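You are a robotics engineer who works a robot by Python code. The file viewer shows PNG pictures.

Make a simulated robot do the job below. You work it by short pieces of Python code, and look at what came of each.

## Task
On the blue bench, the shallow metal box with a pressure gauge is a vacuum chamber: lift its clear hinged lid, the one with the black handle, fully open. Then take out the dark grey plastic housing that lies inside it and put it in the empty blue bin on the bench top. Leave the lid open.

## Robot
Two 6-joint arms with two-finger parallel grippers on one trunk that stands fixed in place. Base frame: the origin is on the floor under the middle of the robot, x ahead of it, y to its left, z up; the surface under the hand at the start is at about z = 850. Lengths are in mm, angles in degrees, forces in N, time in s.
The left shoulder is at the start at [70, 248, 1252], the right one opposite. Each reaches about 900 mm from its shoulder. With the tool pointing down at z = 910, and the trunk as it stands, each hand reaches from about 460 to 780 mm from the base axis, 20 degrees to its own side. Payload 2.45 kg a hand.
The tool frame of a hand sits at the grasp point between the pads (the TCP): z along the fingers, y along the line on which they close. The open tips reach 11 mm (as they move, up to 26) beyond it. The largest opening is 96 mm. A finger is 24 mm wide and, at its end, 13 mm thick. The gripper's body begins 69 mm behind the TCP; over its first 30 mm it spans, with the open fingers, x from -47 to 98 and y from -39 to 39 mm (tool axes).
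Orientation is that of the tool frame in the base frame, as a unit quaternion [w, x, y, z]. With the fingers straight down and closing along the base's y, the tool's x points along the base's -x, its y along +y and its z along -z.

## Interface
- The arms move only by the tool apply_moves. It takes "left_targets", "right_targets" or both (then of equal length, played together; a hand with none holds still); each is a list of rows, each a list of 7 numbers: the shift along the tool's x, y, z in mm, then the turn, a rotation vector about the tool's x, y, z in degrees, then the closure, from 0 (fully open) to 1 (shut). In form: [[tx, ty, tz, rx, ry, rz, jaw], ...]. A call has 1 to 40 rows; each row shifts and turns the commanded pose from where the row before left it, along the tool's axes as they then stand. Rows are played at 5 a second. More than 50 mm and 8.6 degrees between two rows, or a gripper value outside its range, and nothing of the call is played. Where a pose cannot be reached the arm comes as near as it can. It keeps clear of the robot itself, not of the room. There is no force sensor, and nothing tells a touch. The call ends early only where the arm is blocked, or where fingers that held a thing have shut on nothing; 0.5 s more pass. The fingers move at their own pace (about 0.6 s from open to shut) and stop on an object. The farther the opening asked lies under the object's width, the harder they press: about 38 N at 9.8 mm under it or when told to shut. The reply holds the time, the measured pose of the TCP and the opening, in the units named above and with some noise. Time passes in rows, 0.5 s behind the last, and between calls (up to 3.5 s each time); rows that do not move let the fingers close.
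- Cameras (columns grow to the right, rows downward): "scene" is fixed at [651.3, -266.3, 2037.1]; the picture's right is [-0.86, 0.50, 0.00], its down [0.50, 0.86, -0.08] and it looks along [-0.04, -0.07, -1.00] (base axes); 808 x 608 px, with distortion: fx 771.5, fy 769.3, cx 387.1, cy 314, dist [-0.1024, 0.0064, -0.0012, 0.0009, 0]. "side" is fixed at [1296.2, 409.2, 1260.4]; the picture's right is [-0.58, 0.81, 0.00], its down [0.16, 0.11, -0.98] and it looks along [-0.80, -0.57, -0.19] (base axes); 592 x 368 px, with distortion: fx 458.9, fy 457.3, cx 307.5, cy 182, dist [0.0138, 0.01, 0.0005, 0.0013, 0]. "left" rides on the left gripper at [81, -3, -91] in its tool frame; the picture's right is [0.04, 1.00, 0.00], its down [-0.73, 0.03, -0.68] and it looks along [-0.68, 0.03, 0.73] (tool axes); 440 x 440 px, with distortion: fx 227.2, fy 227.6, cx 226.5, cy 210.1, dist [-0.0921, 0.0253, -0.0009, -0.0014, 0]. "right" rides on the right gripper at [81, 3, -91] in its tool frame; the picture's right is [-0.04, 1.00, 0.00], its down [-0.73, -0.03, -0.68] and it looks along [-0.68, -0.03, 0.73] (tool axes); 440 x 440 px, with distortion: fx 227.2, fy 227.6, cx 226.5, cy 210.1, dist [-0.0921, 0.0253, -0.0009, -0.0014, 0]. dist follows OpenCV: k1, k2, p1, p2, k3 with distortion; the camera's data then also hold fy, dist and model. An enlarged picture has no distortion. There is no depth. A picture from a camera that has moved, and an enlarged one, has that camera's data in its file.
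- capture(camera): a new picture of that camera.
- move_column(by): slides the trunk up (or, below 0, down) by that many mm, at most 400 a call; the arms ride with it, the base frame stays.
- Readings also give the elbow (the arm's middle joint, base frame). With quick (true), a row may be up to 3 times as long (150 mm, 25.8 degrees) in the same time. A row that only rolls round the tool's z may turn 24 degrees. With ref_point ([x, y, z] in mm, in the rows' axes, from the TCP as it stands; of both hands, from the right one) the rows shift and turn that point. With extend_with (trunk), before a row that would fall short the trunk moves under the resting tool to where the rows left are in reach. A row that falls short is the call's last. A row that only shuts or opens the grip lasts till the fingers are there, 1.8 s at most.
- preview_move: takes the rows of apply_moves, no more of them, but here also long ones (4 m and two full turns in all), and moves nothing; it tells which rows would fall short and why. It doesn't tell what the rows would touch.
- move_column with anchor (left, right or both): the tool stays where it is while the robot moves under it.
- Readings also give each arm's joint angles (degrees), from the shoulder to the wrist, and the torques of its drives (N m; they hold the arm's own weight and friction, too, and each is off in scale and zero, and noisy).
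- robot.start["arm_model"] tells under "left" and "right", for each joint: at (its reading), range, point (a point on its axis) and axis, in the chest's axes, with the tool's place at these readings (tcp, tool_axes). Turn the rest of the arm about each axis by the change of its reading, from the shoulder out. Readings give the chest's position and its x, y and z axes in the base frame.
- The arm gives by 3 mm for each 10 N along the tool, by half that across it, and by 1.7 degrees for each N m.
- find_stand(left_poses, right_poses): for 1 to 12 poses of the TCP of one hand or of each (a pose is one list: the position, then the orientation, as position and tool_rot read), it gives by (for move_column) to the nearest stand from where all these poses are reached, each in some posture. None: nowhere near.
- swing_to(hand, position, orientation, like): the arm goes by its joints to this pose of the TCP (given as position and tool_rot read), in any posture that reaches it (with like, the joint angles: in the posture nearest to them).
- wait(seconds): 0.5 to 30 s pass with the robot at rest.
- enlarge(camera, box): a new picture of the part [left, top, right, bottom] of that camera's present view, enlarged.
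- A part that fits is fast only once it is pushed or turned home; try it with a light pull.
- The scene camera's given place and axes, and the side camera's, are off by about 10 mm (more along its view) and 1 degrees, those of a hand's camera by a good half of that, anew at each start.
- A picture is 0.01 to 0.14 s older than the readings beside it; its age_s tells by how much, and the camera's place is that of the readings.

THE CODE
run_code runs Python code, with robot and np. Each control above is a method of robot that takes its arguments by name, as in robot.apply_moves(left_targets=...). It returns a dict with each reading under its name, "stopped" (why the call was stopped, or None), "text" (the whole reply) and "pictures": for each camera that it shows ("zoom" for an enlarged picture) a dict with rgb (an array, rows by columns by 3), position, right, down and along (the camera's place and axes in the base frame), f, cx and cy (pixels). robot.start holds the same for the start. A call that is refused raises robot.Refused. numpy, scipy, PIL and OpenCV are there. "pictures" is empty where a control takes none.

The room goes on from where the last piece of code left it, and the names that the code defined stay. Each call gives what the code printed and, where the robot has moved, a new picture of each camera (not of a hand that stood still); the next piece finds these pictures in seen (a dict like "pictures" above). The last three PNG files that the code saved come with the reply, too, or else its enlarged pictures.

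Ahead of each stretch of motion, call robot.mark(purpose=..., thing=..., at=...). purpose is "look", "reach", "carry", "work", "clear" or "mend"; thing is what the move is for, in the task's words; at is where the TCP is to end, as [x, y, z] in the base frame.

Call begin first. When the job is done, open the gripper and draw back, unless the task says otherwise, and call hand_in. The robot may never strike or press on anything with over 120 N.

Request:
begin()

```text
The code runs in /workdir/runs/start0.
clock: 0.0
left_position: [563.6, 247.7, 1265.5]
left_tool_rot: [0.0, 0.0, 1.0, -0.001]
left_finger_gap: 96.3
left_joint angles: [154.0, 0.0, 0.0, 88.7, 0.0, -65.1, 0.0]
left_joint torques: [16.18, -1.16, 1.56, -7.51, 0.0, -0.29, 0.17]
left_elbow: [265.0, 245.8, 1575.0]
right_position: [562.7, -248.0, 1323.9]
right_tool_rot: [-0.001, -0.001, 1.0, 0.0]
right_finger_gap: 95.9
right_joint angles: [156.2, 0.0, 0.0, 81.4, 0.0, -74.7, 0.0]
right_joint torques: [18.0, -0.66, -0.23, -7.52, -0.03, -0.03, 0.07]
right_elbow: [250.3, -247.5, 1583.0]
trunk travel left (down, up): [-737.0, 103.0]
chest position: [4.7, -0.8, 1250.9]
chest axes: [[1.0, 0.0, -0.0037], [0.0, 1.0, 0.0], [0.0037, 0.0, 1.0]]
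at 0 s; pictures: scene, right, left, side
```

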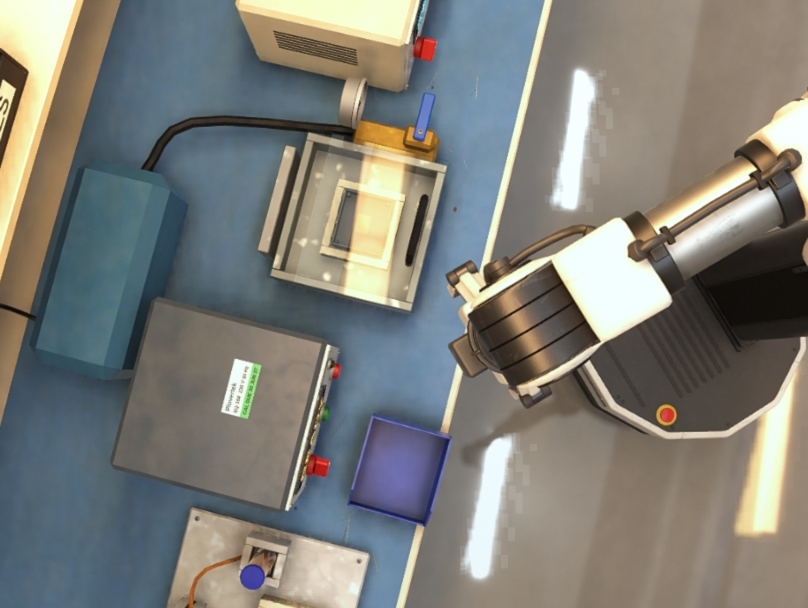

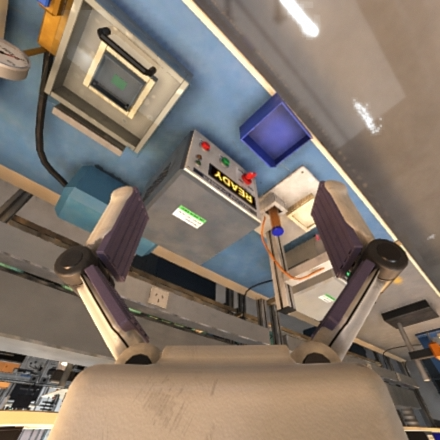

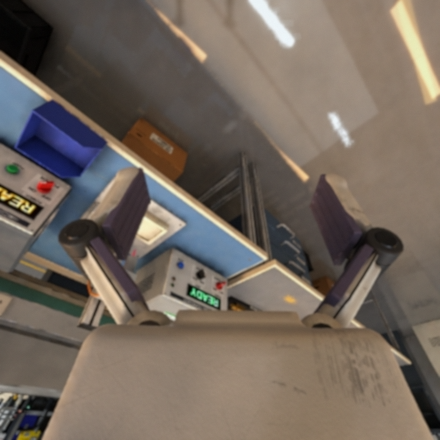

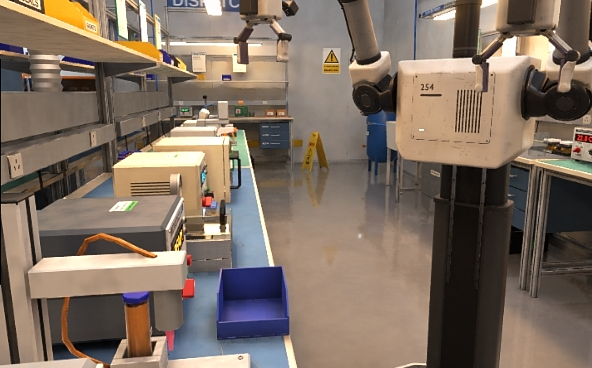

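```python
from PIL import Image
import cv2, json
print(robot.start.keys())
print(robot.start['arm_model'])
for k,v in robot.start['pictures'].items():
    print(k,{a:(b if a!='rgb' else b.shape) for a,b in v.items()})
z1=robot.enlarge(camera='scene',box=[240,60,480,330])
z2=robot.enlarge(camera='right',box=[0,0,200,200])
z3=robot.enlarge(camera='side',box=[150,160,300,300])
for i,z in enumerate([z1,z2,z3]):
    p=z['pictures']['zoom']; print({a:(b if a!='rgb' else b.shape) for a,b in p.items()})
    Image.fromarray(p['rgb']).save(f'z{i}.png')
```

```text
dict_keys(['stopped', 'text', 'clock', 'left_position', 'left_tool_rot', 'left_finger_gap', 'left_joint angles', 'left_joint torques', 'left_elbow', 'right_position', 'right_tool_rot', 'right_finger_gap', 'right_joint angles', 'right_joint torques', 'right_elbow', 'trunk travel left (down, up)', 'chest position', 'chest axes', 'pictures', 'arm_model'])
{'left': {'at': [153.97, 0.01, 0.0, 88.68, 0.0, -65.13, 0.0], 'range': [[-66.0, 170.0], [-23.0, 147.0], [0.0, 0.0], [2.0, 144.0], [-164.0, 164.0], [-115.0, 115.0], [-172.0, 172.0]], 'point': [[65.3, 175.9, 0.5], [65.3, 248.2, 0.5], [114.4, 248.3, 102.0], [256.9, 248.3, 325.3], [360.4, 248.3, 312.2], [552.9, 248.3, 224.4], [553.3, 248.3, 169.4]], 'axis': [[0.0, -1.0, 0.0], [-0.9002, 0.0, 0.4355], [0.0, 0.0, 0.0], [0.0, 1.0, -0.0001], [-0.91, 0.0, 0.4147], [0.0, -1.0, 0.0001], [-0.0064, 0.0001, 1.0]], 'slides': [False, False, False, False, False, False, False], 'tcp': [554.3, 248.3, 17.8], 'tool_axes': [[-1.0, 0.0, -0.0064], [0.0, 1.0, -0.0001], [0.0064, -0.0001, -1.0]]}, 'right': {'at': [156.24, 0.01, 0.0, 81.39, 0.0, -74.69, 0.0], 'range': [[-66.0, 170.0], [-23.0, 147.0], [0.0, 0.0], [2.0, 144.0], [-164.0, 164.0], [-115.0, 115.0], [-172.0, 172.0]], 'point': [[65.3, -175.9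, 0.5], [65.3, -248.2, 0.5], [110.4, -248.2, 103.9], [243.9, -248.2, 332.6], [348.1, -248.2, 336.9], [552.6, -248.2, 282.3], [552.9, -248.2, 227.3]], 'axis': [[0.0, -1.0, 0.0], [0.9167, 0.0, -0.3995], [0.0, 0.0, 0.0], [0.0, 1.0, 0.0001], [0.9662, 0.0, -0.2578], [0.0, -1.0, 0.0], [0.0065, 0.0, -1.0]], 'slides': [False, False, False, False, False, False, False], 'tcp': [553.9, -248.2, 75.7], 'tool_axes': [[-1.0, 0.0, -0.0065], [0.0, 1.0, 0.0], [0.0065, 0.0, -1.0]]}}
scene {'position': array([ 651.3, -266.3, 2037.1]), 'right': array([-0.8634,  0.5045,  0.    ]), 'down': array([ 0.5029,  0.8607, -0.0791]), 'along': array([-0.0399, -0.0683, -0.9969]), 'f': 771.5, 'cx': 387.1, 'cy': 314.0, 'fy': 769.3, 'dist': array([-0.1024,  0.0064, -0.0012,  0.0009,  0.    ]), 'model': 'radial', 'age_s': 0.095, 'rgb': (608, 808, 3)}
right {'position': array([ 483.3, -245.5, 1415.4]), 'right': array([4.120e-02, 9.992e-01, 2.000e-04]), 'down': array([ 0.7341, -0.0303,  0.6783]), 'along': array([ 0.6777, -0.0278, -0.7348]), 'f': 227.2, 'cx': 226.5, 'cy': 210.1, 'fy': 227.6, 'dist': array([-0.0921,  0.0253, -0.0009, -0.0014,  0.    ]), 'model': 'radial', 'age_s': 0.093, 'rgb': (440, 440, 3)}
left {'position': array([ 483.2,  243.8, 1357. ]), 'right': array([-4.030e-02,  9.992e-01, -9.000e-04]), 'down': array([0.7345, 0.0302, 0.6779]), 'along': array([ 0.6774,  0.0266, -0.7351]), 'f': 227.2, 'cx': 226.5, 'cy': 210.1, 'fy': 227.6, 'dist': array([-0.0921,  0.0253, -0.0009, -0.0014,  0.    ]), 'model': 'radial', 'age_s': 0.09, 'rgb': (440, 440, 3)}
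side {'position': array([1296.2,  409.2, 1260.4]), 'right': array([-0.5843,  0.8115,  0.    ]), 'down': array([ 0.1574,  0.1134, -0.981 ]), 'along': array([-0.7961, -0.5732, -0.194 ]), 'f': 458.9, 'cx': 307.5, 'cy': 182.0, 'fy': 457.3, 'dist': array([0.0138, 0.01  , 0.0005, 0.0013, 0.    ]), 'model': 'radial', 'age_s': 0.107, 'rgb': (368, 592, 3)}
{'position': array([ 651.3, -266.3, 2037.1]), 'right': array([-0.8634,  0.5045,  0.    ]), 'down': array([ 0.5029,  0.8607, -0.0791]), 'along': array([-0.0399, -0.0683, -0.9969]), 'f': 1712.0, 'cx': 465.5, 'cy': 573.3, 'age_s': 0.095, 'rgb': (609, 808, 3)}
{'position': array([ 483.3, -245.5, 1415.4]), 'right': array([4.120e-02, 9.992e-01, 2.000e-04]), 'down': array([ 0.7341, -0.0303,  0.6783]), 'along': array([ 0.6777, -0.0278, -0.7348]), 'f': 458.3, 'cx': 493.4, 'cy': 458.6, 'age_s': 0.093, 'rgb': (440, 440, 3)}
{'position': array([1296.2,  409.2, 1260.4]), 'right': array([-0.5843,  0.8115,  0.    ]), 'down': array([ 0.1574,  0.1134, -0.981 ]), 'along': array([-0.7961, -0.5732, -0.194 ]), 'f': 1220.4, 'cx': 515.2, 'cy': 58.6, 'age_s': 0.107, 'rgb': (373, 592, 3)}
at 0 s; pictures: z0.png, z1.png, z2.png
```

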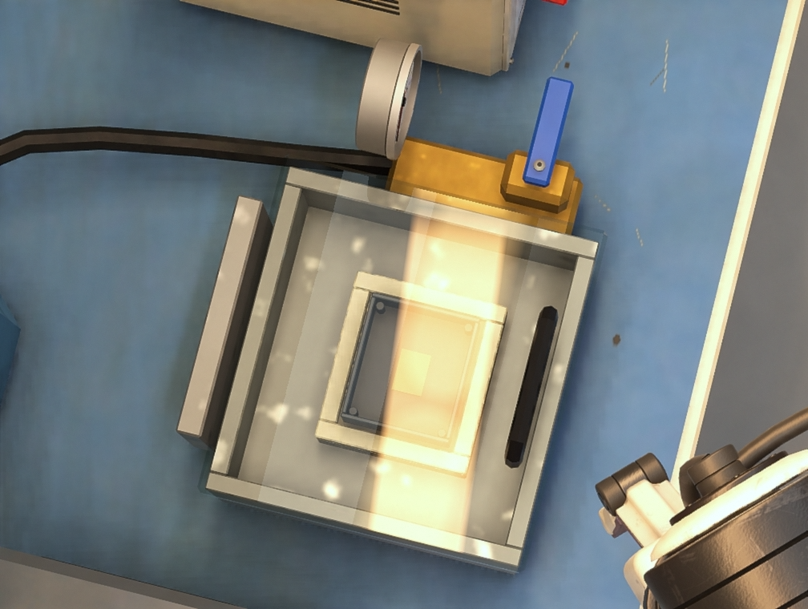

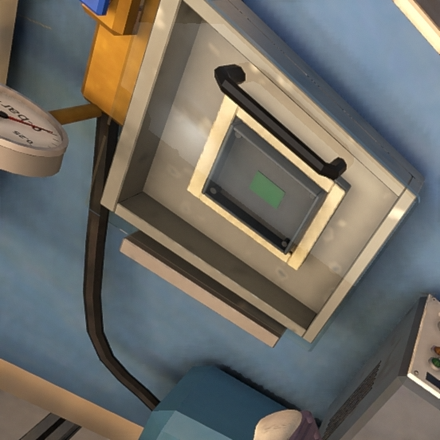

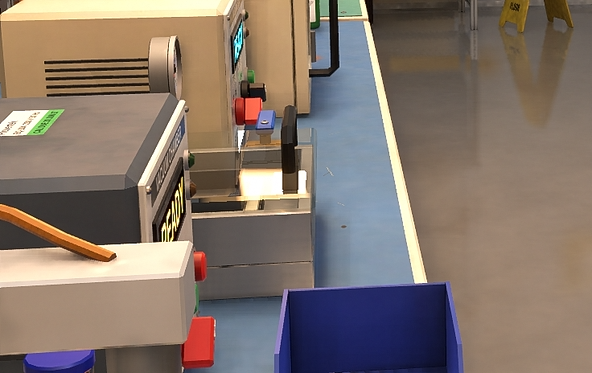

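```python
Z={}
def zoom(name,cam,box,scale=1):
    p=robot.enlarge(camera=cam,box=box)['pictures']['zoom']; Z[name]=p
    im=Image.fromarray(p['rgb'])
    if scale!=1: im=im.resize((im.width*scale,im.height*scale),Image.BICUBIC)
    im.save(name+'.png'); print(name,p['f'],p['cx'],p['cy'],p['rgb'].shape)
    return p
Z['s0']=z1['pictures']['zoom'];Z['r0']=z2['pictures']['zoom'];Z['d0']=z3['pictures']['zoom']
zoom('r1','right',[0,20,74,94],2)
zoom('r2','right',[80,15,170,105],2)
zoom('d1','side',[165,180,265,280],2)
```

```text
r1 1184.2 1278.8 1074.6 (440, 440, 3)
r2 971.8 680.9 898.7 (440, 440, 3)
d1 1708.4 640.2 7.3 (373, 592, 3)
at 0 s; pictures: r1.png, r2.png, d1.png
```

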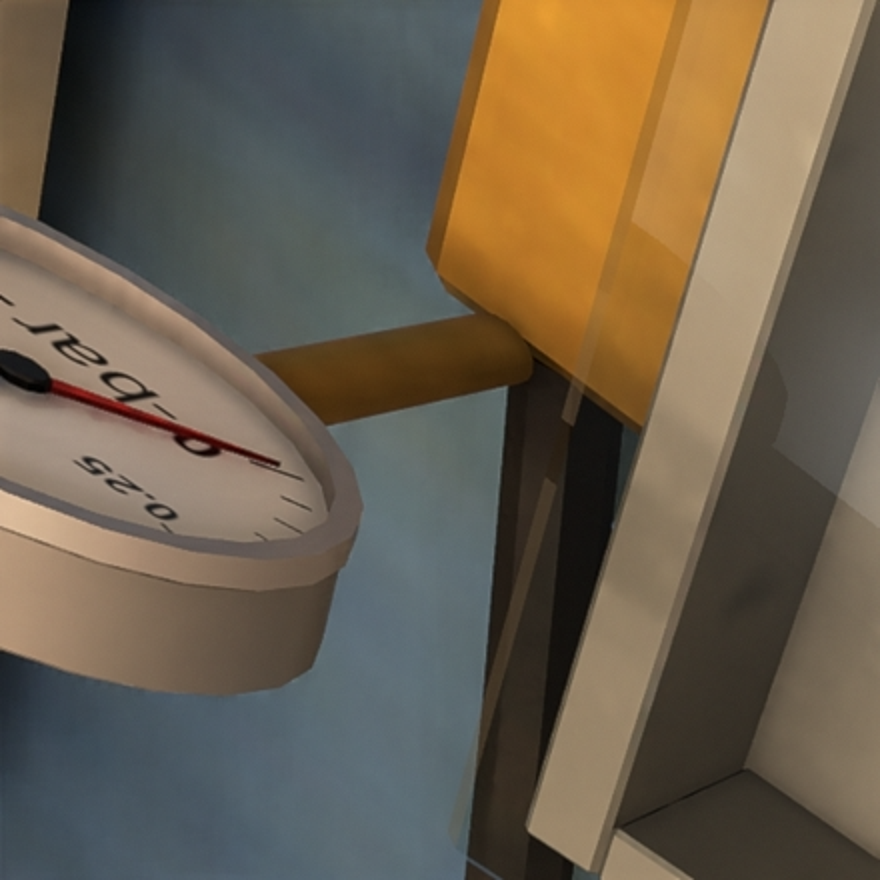

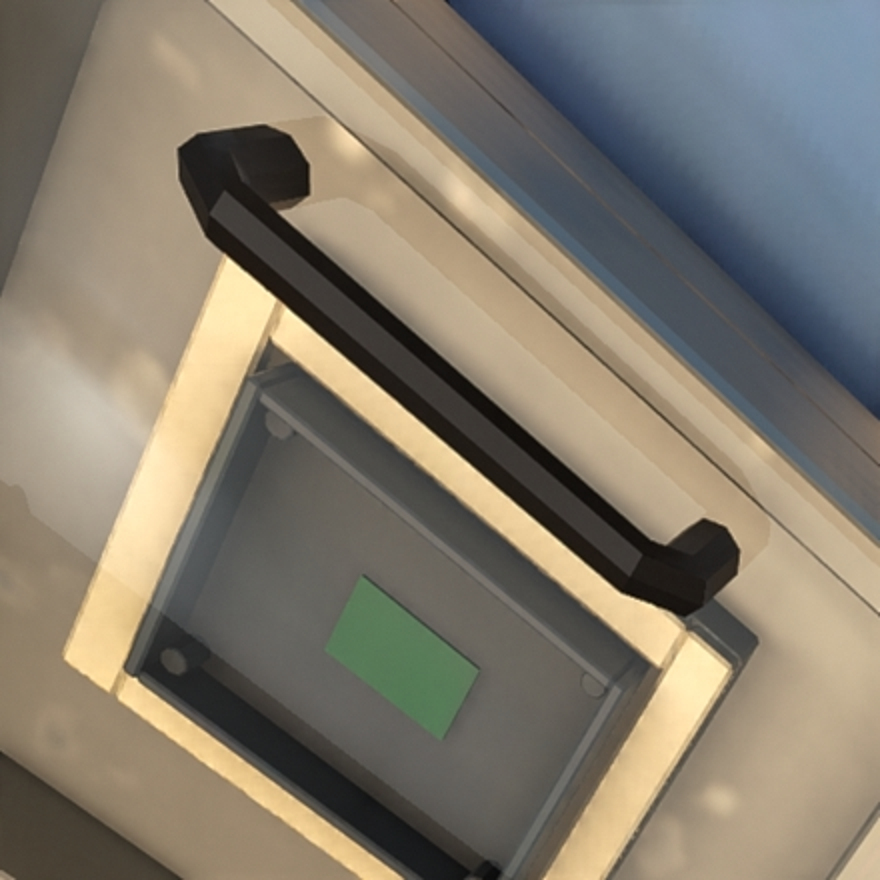

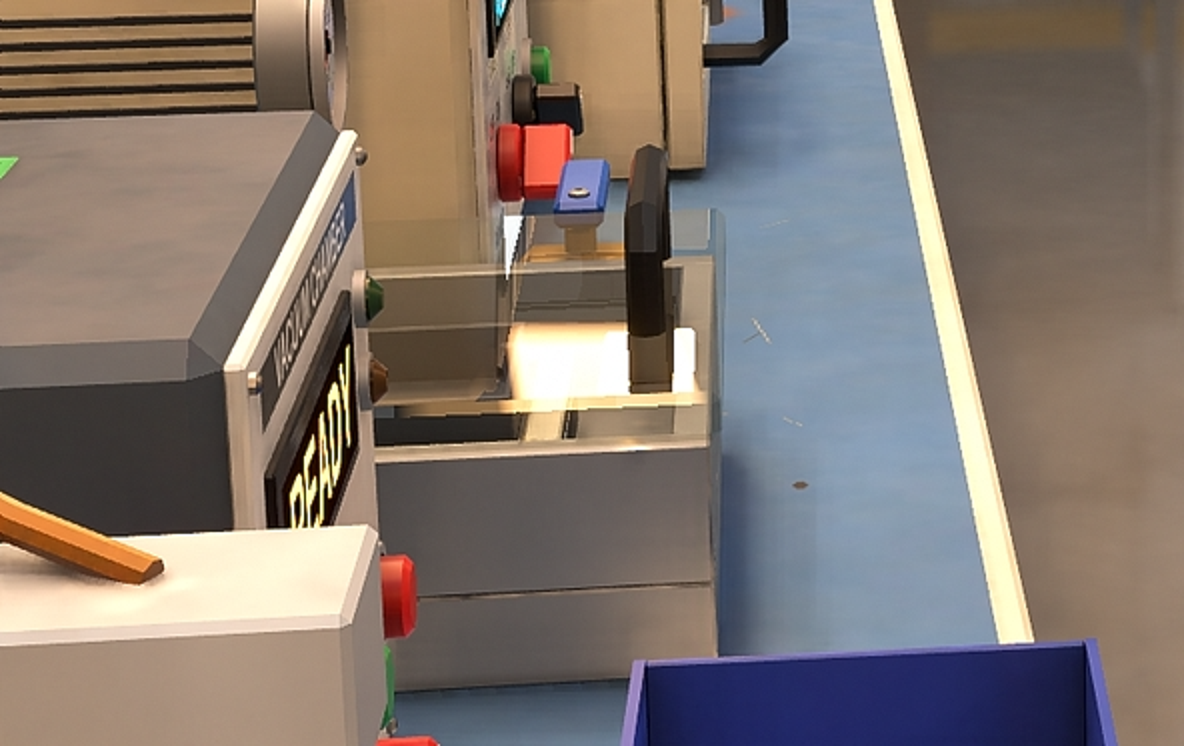

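```python
zoom('s1','scene',[250,120,380,220],1)
zoom('s2','scene',[240,200,375,300],1)
zoom('r3','right',[35,80,160,175],2)
```

```text
s1 4609.0 838.8 1172.8 (609, 808, 3)
s2 4585.7 879.6 687.7 (609, 808, 3)
r3 721.9 653.0 497.4 (440, 440, 3)
at 0 s; pictures: s1.png, s2.png, r3.png
```

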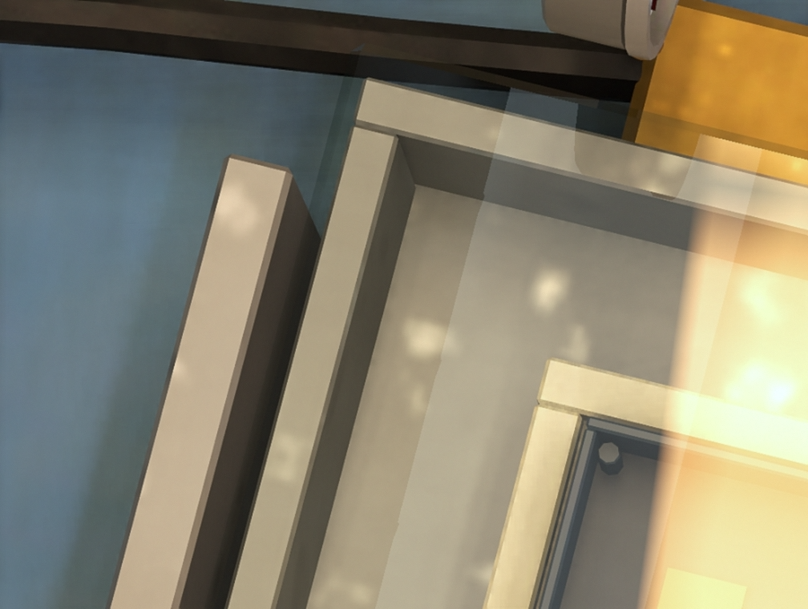

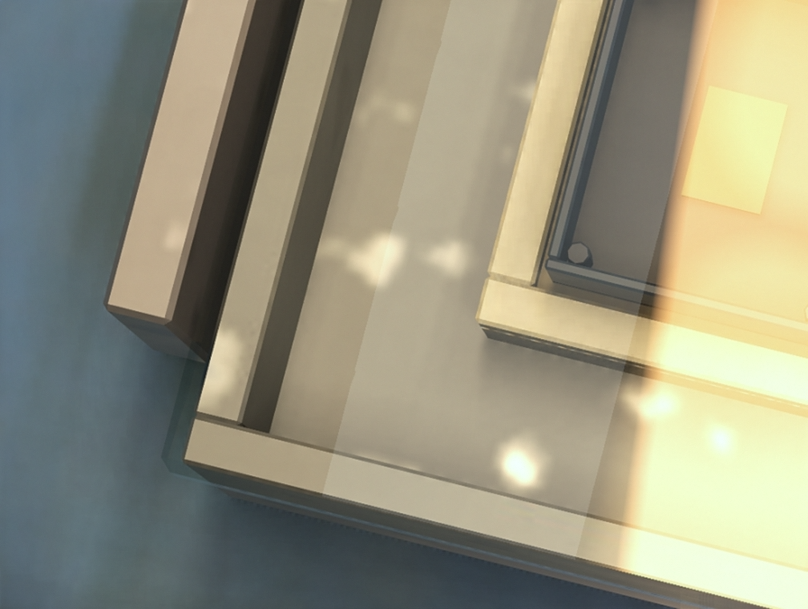

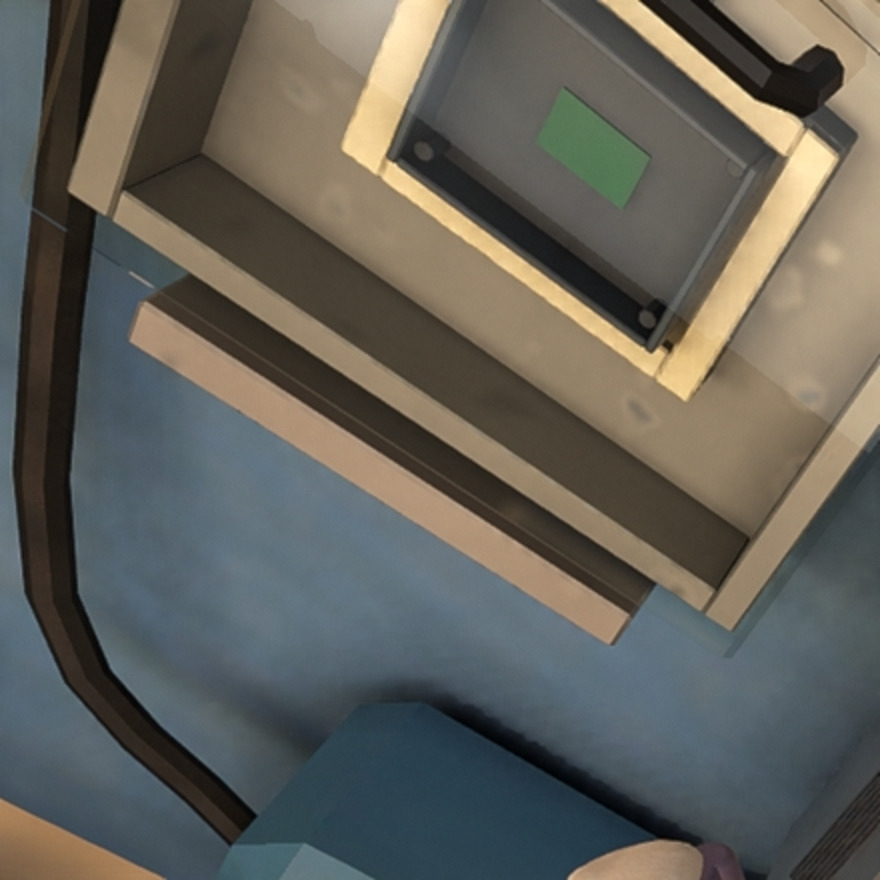

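```python
zoom('s3','scene',[310,150,500,320],1)
zoom('s4','scene',[300,390,500,540],1)
zoom('r4','right',[160,50,330,220],2)
```

```text
s3 2742.0 340.1 587.7 (609, 808, 3)
s4 3070.9 352.2 -304.0 (609, 808, 3)
r4 557.0 170.2 415.0 (440, 440, 3)
at 0 s; pictures: s3.png, s4.png, r4.png
```

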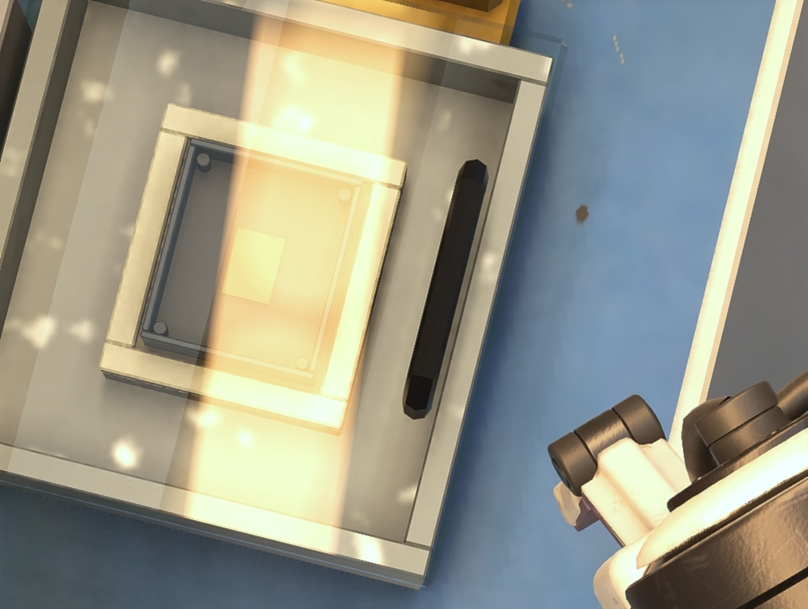

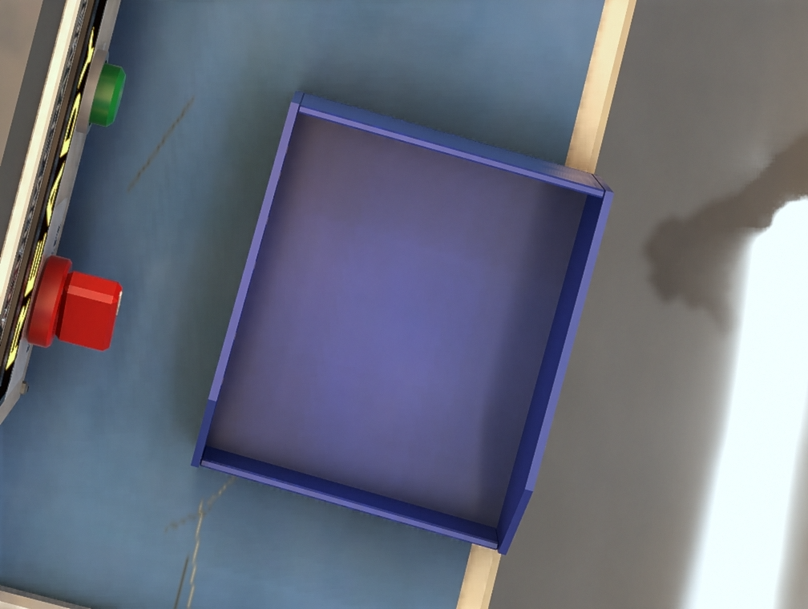

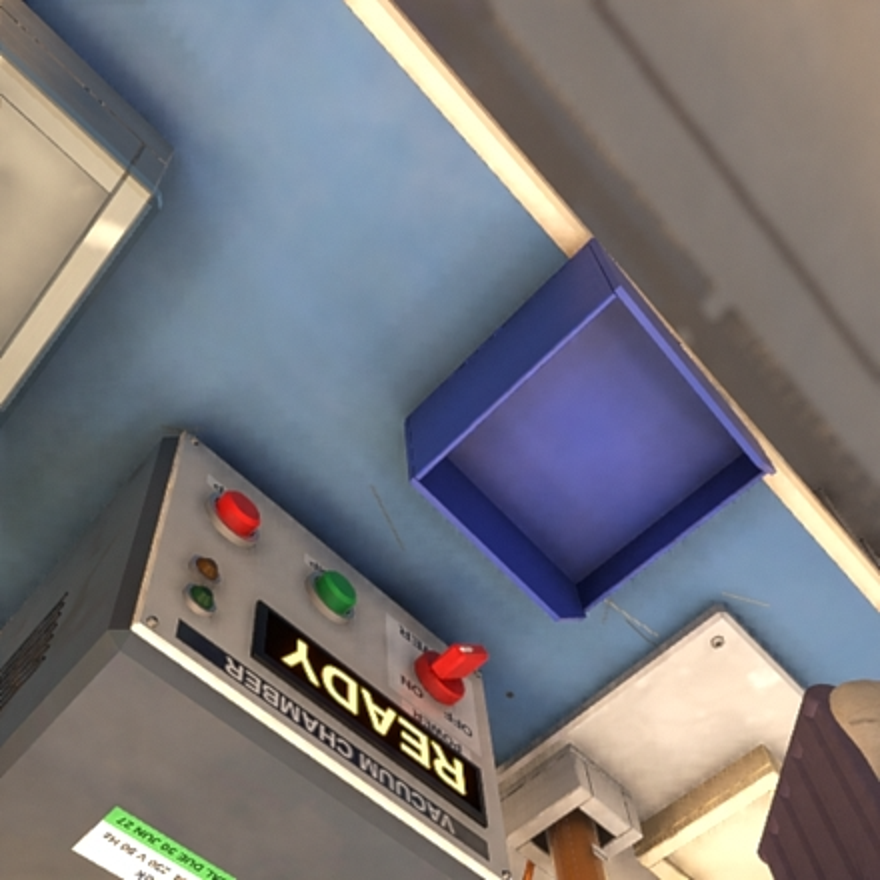

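```python
from scipy.optimize import least_squares
from scipy.spatial.transform import Rotation as Rot
np.set_printoptions(precision=1,suppress=True,linewidth=160)
SC={'r1':2,'r2':2,'r3':2,'r4':2,'d1':2}
CAM=lambda n:{'s':'scene','r':'right','d':'side'}[n[0]]
obs={
'A':[('s1',367,78),('r3',68,190),('r1',527,828)],
'B':[('s2',184,461),('r3',730,631)],
'C':[('s3',424,577),('r4',152,195),('d1',710,447)],
'D':[('s3',552,58),('d1',712,260)],
'Hbg':[('s1',228,156),('r3',130,340)],
'Hfg':[('s1',291,171),('r3',143,302)],
'Hbl':[('s2',106,305),('r3',613,645)],
'Hfl':[('s2',167,320),('r3',632,615)],
'Nbg':[('s1',548,360),('r3',342,149),('r2',63,657)],
'Nbl':[('s2',477,320),('r3',688,401)],
'Nfl':[('s3',343,428),('r2',733,670)],
'Gbg':[('s2',709,86),('r2',326,650)],
'Gfg':[('s2',786,104),('r2',364,575)],
'Gfl':[('s2',760,213),('r2',480,670)],
'Gbl':[('s2',683,195),('r2',442,740)],
'Bbg':[('s1',609,453),('r2',174,660)],
'Bbl':[('s2',577,253),('r3',647,318)],
'Bfg':[('s3',344,194),('r2',279,425)],
'Bfl':[('s3',302,364),('r2',594,684)],
'bin1':[('s4',293,102),('r4',411,482),('d1',635,660)],
'bin2':[('s4',612,192),('r4',620,286),('d1',1097,640)],
'spot':[('s3',582,213),('d1',800,485)],
'valve':[('s0',539,165),('d1',579,192)],
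'floorbg':[('s1',415,184),('r3',201,154),('r1',747,770)],
'scr':[('s4',192,98),('r4',373,487)],
}
def camof(n,corr):
    p=Z[n]; R=np.array([p['right'],p['down'],p['along']]).T
    U,_,Vt=np.linalg.svd(R); R=U@Vt
    c=corr[CAM(n)]
    return p['position']+R@c[:3], R@Rot.from_rotvec(np.radians(c[3:])).as_matrix(), p
def px(n,u,v):
    s=SC.get(n,1); return np.array([(u+.5)/s-.5,(v+.5)/s-.5])
def proj(n,X,corr):
    o,R,p=camof(n,corr); q=(np.asarray(X)-o)@R
    return np.stack([p['f']*q[...,0]/q[...,2]+p['cx'],p['f']*q[...,1]/q[...,2]+p['cy']],-1)
def ray(n,u,v,corr):
    o,R,p=camof(n,corr); u,v=px(n,u,v)
    d=R@np.array([(u-p['cx'])/p['f'],(v-p['cy'])/p['f'],1]); return o,d/np.linalg.norm(d)
def tri(ob,corr):
    A=np.zeros((3,3));b=np.zeros(3)
    for n,u,v in ob:
        o,d=ray(n,u,v,corr);M=np.eye(3)-np.outer(d,d);A+=M;b+=M@o
    return np.linalg.solve(A,b)
def onz(n,u,v,z,corr):
    o,d=ray(n,u,v,corr); return o+d*(z-o[2])/d[2]
cams=['scene','right','side']
c0={c:np.zeros(6) for c in cams}
def BA(obs,extra):
    names=list(obs)
    X0=np.array([tri(obs[k],c0) for k in names])
    def un(x): return {c:x[6*i:6*i+6] for i,c in enumerate(cams)}, dict(zip(names,x[18:].reshape(-1,3)))
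    def res(x):
        corr,P=un(x); r=[]
        for c in cams:
            s=0.55 if c=='right' else 1
            r+=list(corr[c]/(s*np.array([6,6,10,.6,.6,.6])))
        for k in names:
            for n,u,v in obs[k]:
                r+=list((proj(n,P[k],corr)-px(n,u,v))/(2.5/SC.get(n,1)))
        r+=extra(P)
        return np.array(r)
    s=least_squares(res,np.r_[np.zeros(18),X0.ravel()])
    corr,P=un(s.x)
    print('cost',s.cost,len(s.fun)-len(s.x))
    for c in cams: print(c,np.round(corr[c],2))
    for i,k in enumerate(names): print(k,X0[i],P[k],[np.round(np.linalg.norm(proj(n,P[k],corr)-px(n,u,v)),1) for n,u,v in obs[k]])
    return corr,P
def extra(P):
    r=[]
    for g in (['A','B','C','D'],['Hbg','Hfg','Hbl','Hfl'],['Nbg','Nbl','Nfl'],['bin1','bin2'],['spot','scr']):
        m=np.mean([P[k][2] for k in g]); r+=[(P[k][2]-m)/.5 for k in g]
    r.append((P['spot'][2]-850)/5)
    return r
corr,P=BA(obs,extra)
```

```text
cost 7.0818442523171345 53
scene [-3.7  1.4 -1.5 -0.5 -0.5  0.5]
right [ 0.3 -1.  -1.9 -0.1 -0.2 -0.1]
side [-0.4  1.   1.7 -0.  -0.5 -0.2]
A [ 580.3 -626.5  931.6] [ 584.7 -630.9  924.9] [np.float64(0.5), np.float64(0.1), np.float64(0.3)]
B [ 726.7 -467.   947.4] [ 740.8 -474.1  925. ] [np.float64(1.4), np.float64(1.0)]
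C [ 583.1 -324.8  928.1] [ 591.7 -325.3  925.1] [np.float64(0.2), np.float64(0.8), np.float64(0.6)]
D [ 418.6 -487.1  922.5] [ 436.3 -482.5  924.9] [np.float64(0.3), np.float64(0.3)]
Hbg [ 617.1 -622.7  947.8] [ 624.5 -627.5  938.2] [np.float64(0.3), np.float64(0.3)]
Hfg [ 606.  -611.5  948.7] [ 613.4 -616.4  938.2] [np.float64(0.8), np.float64(0.6)]
Hbl [ 724.6 -506.4  957.1] [ 737.2 -513.8  938.1] [np.float64(0.8), np.float64(0.6)]
Hfl [ 713.9 -496.1  956.1] [ 726.2 -503.   938.1] [np.float64(1.3), np.float64(1.1)]
Nbg [ 575.4 -545.5  920.4] [ 580.6 -551.8  907.7] [np.float64(2.2), np.float64(0.1), np.float64(0.8)]
Nbl [ 650.4 -463.1  931.6] [ 661.8 -470.   907.7] [np.float64(0.7), np.float64(0.6)]
Nfl [ 578.2 -389.5  949.4] [ 588.9 -397.2  907.9] [np.float64(3.2), np.float64(0.9)]
Gbg [ 573.9 -485.9  925.4] [ 582.1 -492.   904.4] [np.float64(0.2), np.float64(0.1)]
Gfg [ 560.  -472.4  924.8] [ 567.9 -478.3  902.4] [np.float64(1.0), np.float64(0.4)]
Gfl [ 578.7 -451.1  930.5] [ 587.6 -457.7  904.3] [np.float64(0.4), np.float64(0.1)]
Gbl [ 592.5 -464.8  929.7] [ 601.7 -471.5  905.2] [np.float64(0.4), np.float64(0.2)]
Bbg [ 572.8 -516.5  932.3] [ 580.5 -521.9  915.7] [np.float64(0.7), np.float64(0.2)]
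Bbl [ 621.6 -464.   939. ] [ 632.  -470.9  914.6] [np.float64(1.0), np.float64(0.6)]
Bfg [ 531.1 -474.4  935.2] [ 537.9 -479.3  916.1] [np.float64(0.0), np.float64(0.0)]
Bfl [ 579.7 -420.7  946.5] [ 589.  -427.4  916.5] [np.float64(0.8), np.float64(0.2)]
bin1 [ 707.6 -224.1  923.9] [ 717.2 -224.   921. ] [np.float64(1.5), np.float64(0.4), np.float64(0.5)]
bin2 [ 625.1 -137.5  922.6] [ 634.4 -137.   920.9] [np.float64(0.9), np.float64(0.3), np.float64(0.2)]
spot [ 427.3 -436.   847. ] [ 445.9 -431.   850.9] [np.float64(0.1), np.float64(0.1)]
valve [ 429.2 -546.8  942.1] [ 446.  -542.5  943.4] [np.float64(0.2), np.float64(0.1)]
floorbg [ 580.5 -609.6  890.2] [ 585.6 -615.4  880.2] [np.float64(1.0), np.float64(0.4), np.float64(0.5)]
scr [ 731.7 -242.8  897.2] [ 753.1 -241.8  850.9] [np.float64(1.1), np.float64(0.8)]
at 0 s; pictures: none, as the robot has not moved
```

```python
O=np.mean([P[k] for k in 'ABCD'],0);O[2]=0
w=(P['B']-P['A']+P['C']-P['D']);w[2]=0;w/=np.linalg.norm(w)
u=(P['A']-P['D']+P['B']-P['C']);u[2]=0;u/=np.linalg.norm(u)
ang=(np.arctan2(w[1],w[0])-np.pi/2+np.arctan2(u[1],u[0]))/2;print(np.degrees(ang),O)
Rc=Rot.from_euler('z',ang).as_matrix()
toC=lambda X:(np.asarray(X)-O)@Rc
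toB=lambda c:O+np.asarray(c,float)@Rc.T
for k in P: print(k,toC(P[k]))
# handle
for nm,ob in {'bar end g top':[('s3',472,180),('r2',217,200),('d1',650,150)],'bar end l top':[('s3',421,378),('r2',634,563),('d1',648,255)]}.items():
    X=tri(ob,corr);print(nm,toC(X),[proj(n,X,corr)-px(n,a,b) for n,a,b in ob])
zoom('s5','scene',[370,180,470,280],1)
zoom('d2','side',[190,190,260,250],2);SC['d2']=2
zoom('r5','right',[125,45,199,119],2);SC['r5']=2
```

```text
-44.8675099940047 [ 588.4 -478.2    0. ]
A [ 105.2 -110.8  924.9]
B [105.1 110.4 925. ]
C [-105.5  110.7  925.1]
D [-104.8 -110.3  924.9]
Hbg [130.9 -80.3 938.2]
Hfg [115.2 -80.3 938.2]
Hbl [130.6  79.8 938.1]
Hfl [115.1  79.7 938.1]
Nbg [ 46.5 -57.6 907.7]
Nbl [ 46.3  57.6 907.7]
Nfl [-56.8  57.8 907.9]
Gbg [  5.2 -14.2 904.4]
Gfg [-14.4 -14.5 902.4]
Gfl [-15.   14.  904.3]
Gbl [  4.7  14.2 905.2]
Bbg [ 25.2 -36.6 915.7]
Bbl [ 25.7  36.  914.6]
Bfg [-35.  -36.4 916.1]
Bfl [-35.5  36.5 916.5]
bin1 [-88.  271.1 921. ]
bin2 [-208.1  274.3  920.9]
spot [-134.3  -67.   850.9]
valve [ -55.6 -146.   943.4]
floorbg [ 94.8 -99.1 880.2]
scr [-50.  283.8 850.9]
bar end g top [-86.3 -39.9 983.5] [array([ 0.8, -0.2]), array([-0.9,  2.4]), array([0.7, 0.4])]
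bar end l top [-84.6  38.  968.3] [array([-1.6, -0.9]), array([ 4.9, -5.7]), array([-3.2, -1.4])]
s5 4665.8 204.4 815.6 (609, 808, 3)
d2 2846.4 807.6 -50.0 (373, 592, 3)
r5 1218.6 582.1 934.5 (440, 440, 3)
at 0 s; pictures: s5.png, d2.png, r5.png
```

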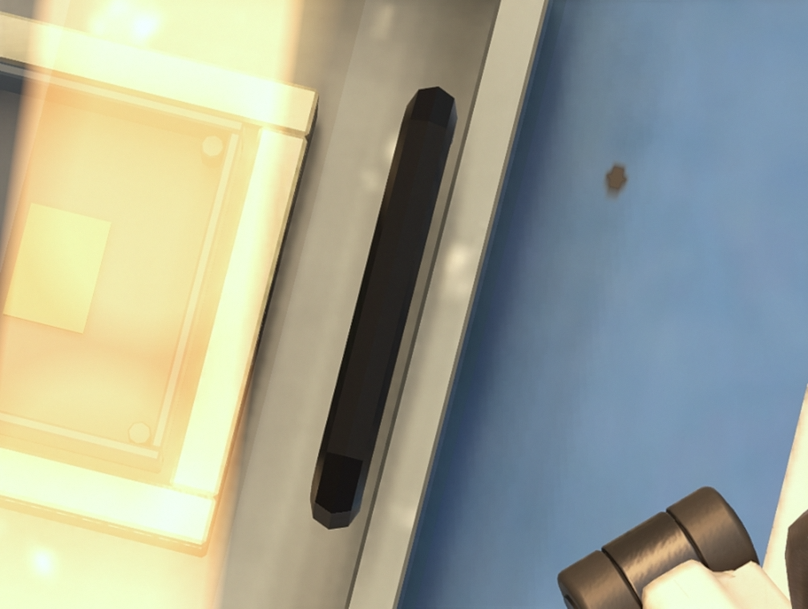

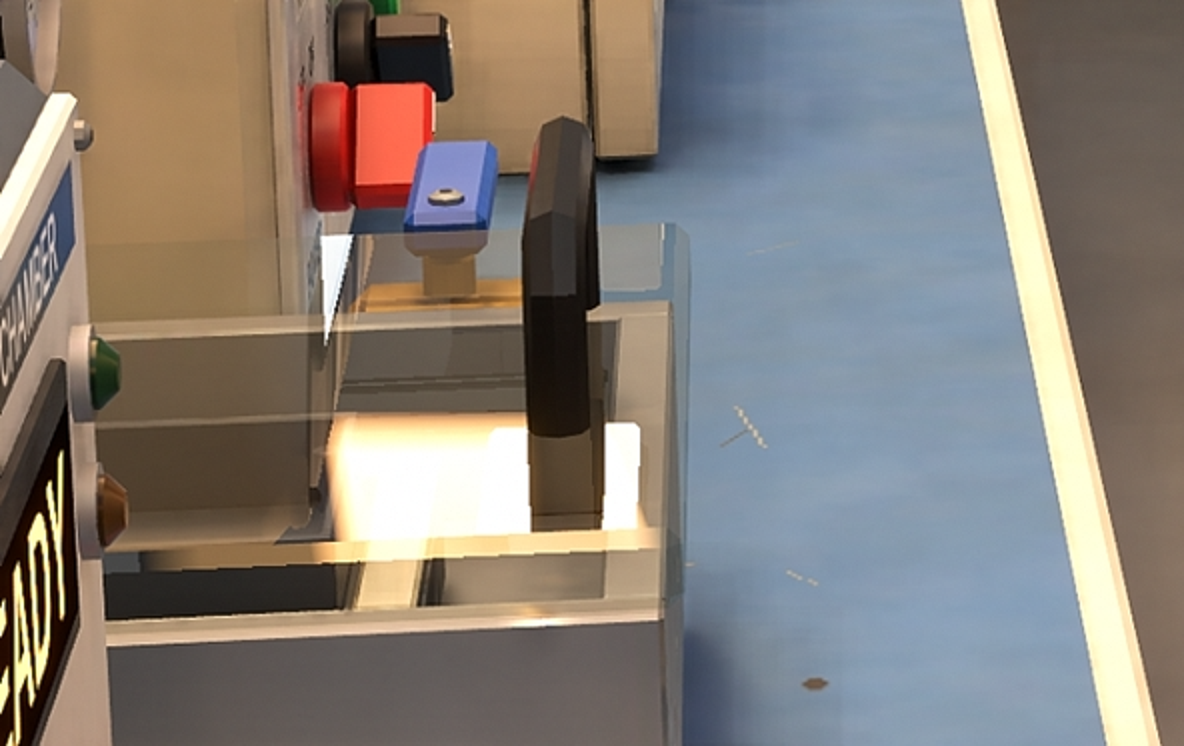

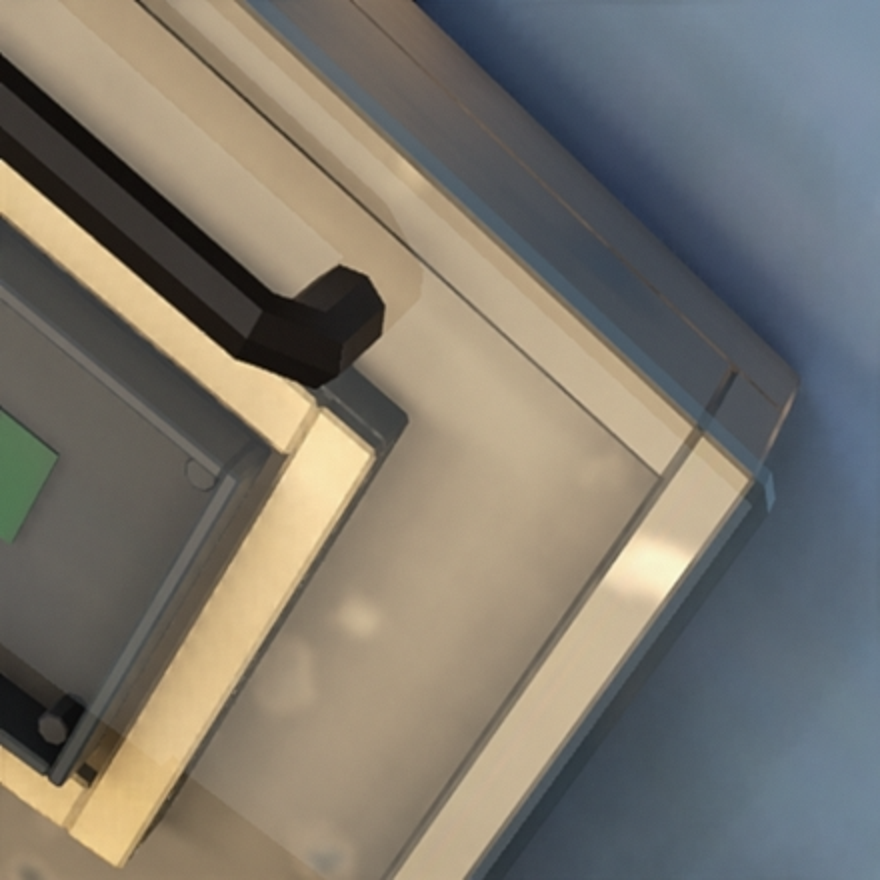

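```python
zoom('d3','side',[460,0,592,100],2);SC['d3']=2
zoom('d4','side',[215,0,315,72],2);SC['d4']=2
zoom('d5','side',[195,255,315,345],2);SC['d5']=2
```

```text
d3 1709.7 -511.4 677.4 (373, 592, 3)
d4 2377.5 516.1 944.5 (373, 592, 3)
d5 1903.7 513.6 -303.7 (373, 592, 3)
at 0 s; pictures: d3.png, d4.png, d5.png
```

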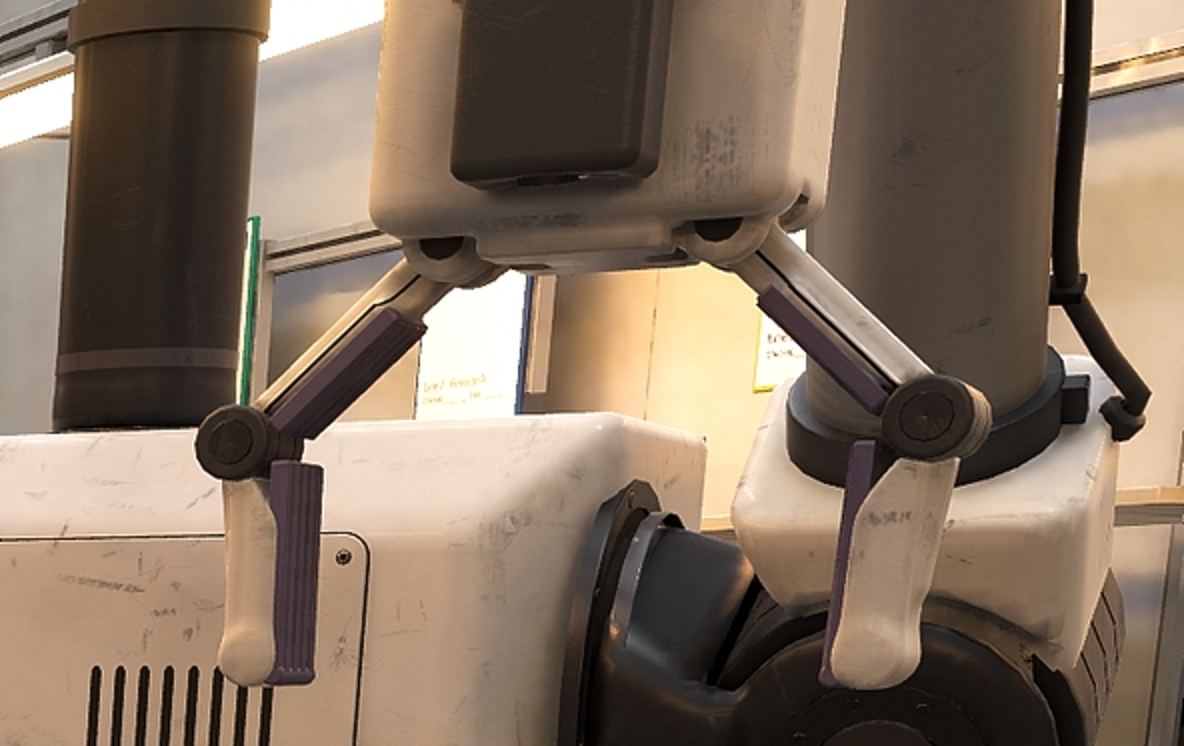

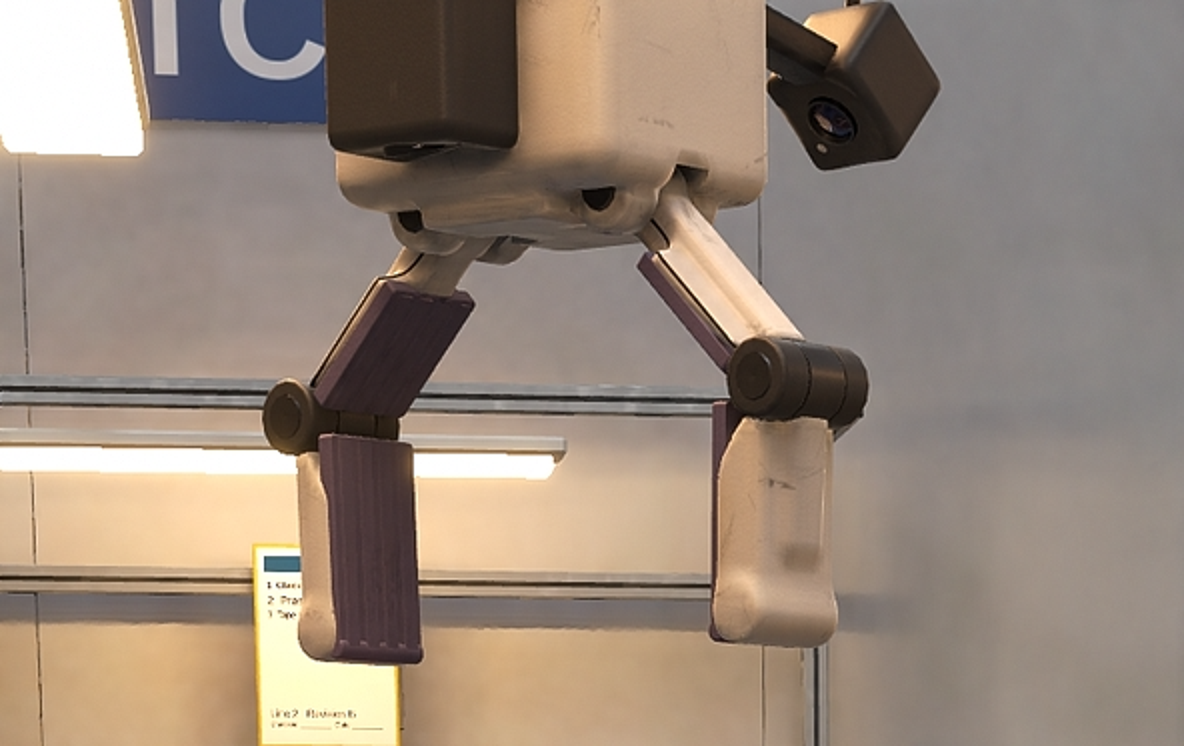

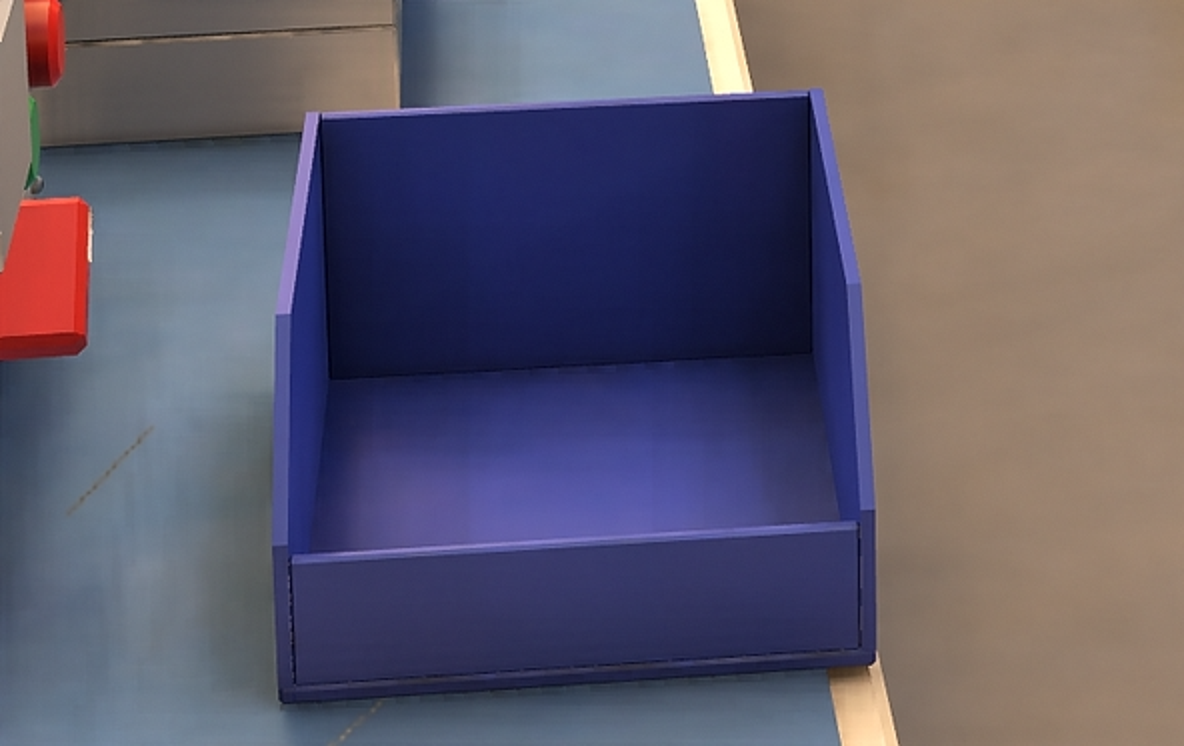

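```python
def onplaneC(n,uu,vv,axis,val):
    o,d=ray(n,uu,vv,corr); oc=toC(o); dc=d@Rc
    return oc+dc*(val-oc[axis])/dc[axis]
print('lid far top',onplaneC('d2',680,224,1,-114),onplaneC('d2',690,240,1,-114))
print('wall far top',onplaneC('d2',672,302,1,-110.5))
print('bar top far',onplaneC('d2',563,117,1,-39),'near',onplaneC('d2',560,212,1,39),'foot',onplaneC('d2',558,436,1,51))
print('bar sides',onplaneC('d2',524,290,1,45),onplaneC('d2',588,290,1,45))
print('bar scene',[onplaneC('s5',a,b,2,978) for a,b in [(438,86),(331,529),(361,290),(414,300)]])
print('lid corners', onplaneC('s2',165,470,2,941), onplaneC('r3',728,658,2,941), onplaneC('r3',24,202,2,941),onplaneC('s3',566,40,2,941),onplaneC('r5',772,510,2,941))
# bin
print('bin',toC(tri([('s4',192,464),('d5',274,547)],corr)),toC(tri([('s4',508,553),('d5',875,511)],corr)),toC(tri([('s4',208,400),('d5',276,315)],corr)),toC(tri([('s4',293,102),('d5',306,113)],corr)),toC(tri([('s4',612,192),('d5',822,90)],corr)), onplaneC('d5',330,379,1,275))
# full-frame cams
def full(name,p):
    K=np.array([[p['f'],0,p['cx']],[0,p.get('fy',p['f']),p['cy']],[0,0,1]]);K2=K.copy();K2[1,1]=p['f']
    q=dict(p);q['rgb']=cv2.undistort(p['rgb'],K,np.array(p['dist']),None,K2);Z[name]=q;return q
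zoom('s6','scene',[0,0,300,460],1)
zoom('d6','side',[0,0,300,190],2);SC['d6']=2
```

```text
lid far top [-107.8 -114.   943. ] [-109.9 -114.   939.2]
wall far top [-105.6 -110.5  926.1]
bar top far [-85.6 -39.  985.7] near [-87.   39.  985.2] foot [-85.6  51.  943.7]
bar sides [-79.9  45.  971.5] [-92.  45. 971.]
bar scene [array([-86. , -49.7, 978. ]), array([-86.9,  56. , 978. ]), array([-80.2,   0.7, 978. ]), array([-92.6,   0. , 978. ])]
lid corners [106.  115.2 941. ] [104.5 113.8 941. ] [ 106.5 -113.2  941. ] [-108.6 -114.6  941. ] [-107.8  115.5  941. ]
bin [-84.2 411.5 885. ] [-205.   414.2  884.9] [-84.8 381.5 920.9] [-87.9 271.  920.7] [-208.   274.1  920.5] [-90.8 275.  855.5]
s6 976.8 565.7 417.1 (609, 808, 3)
d6 899.6 598.6 357.4 (373, 592, 3)
at 0 s; pictures: s6.png, d6.png
```

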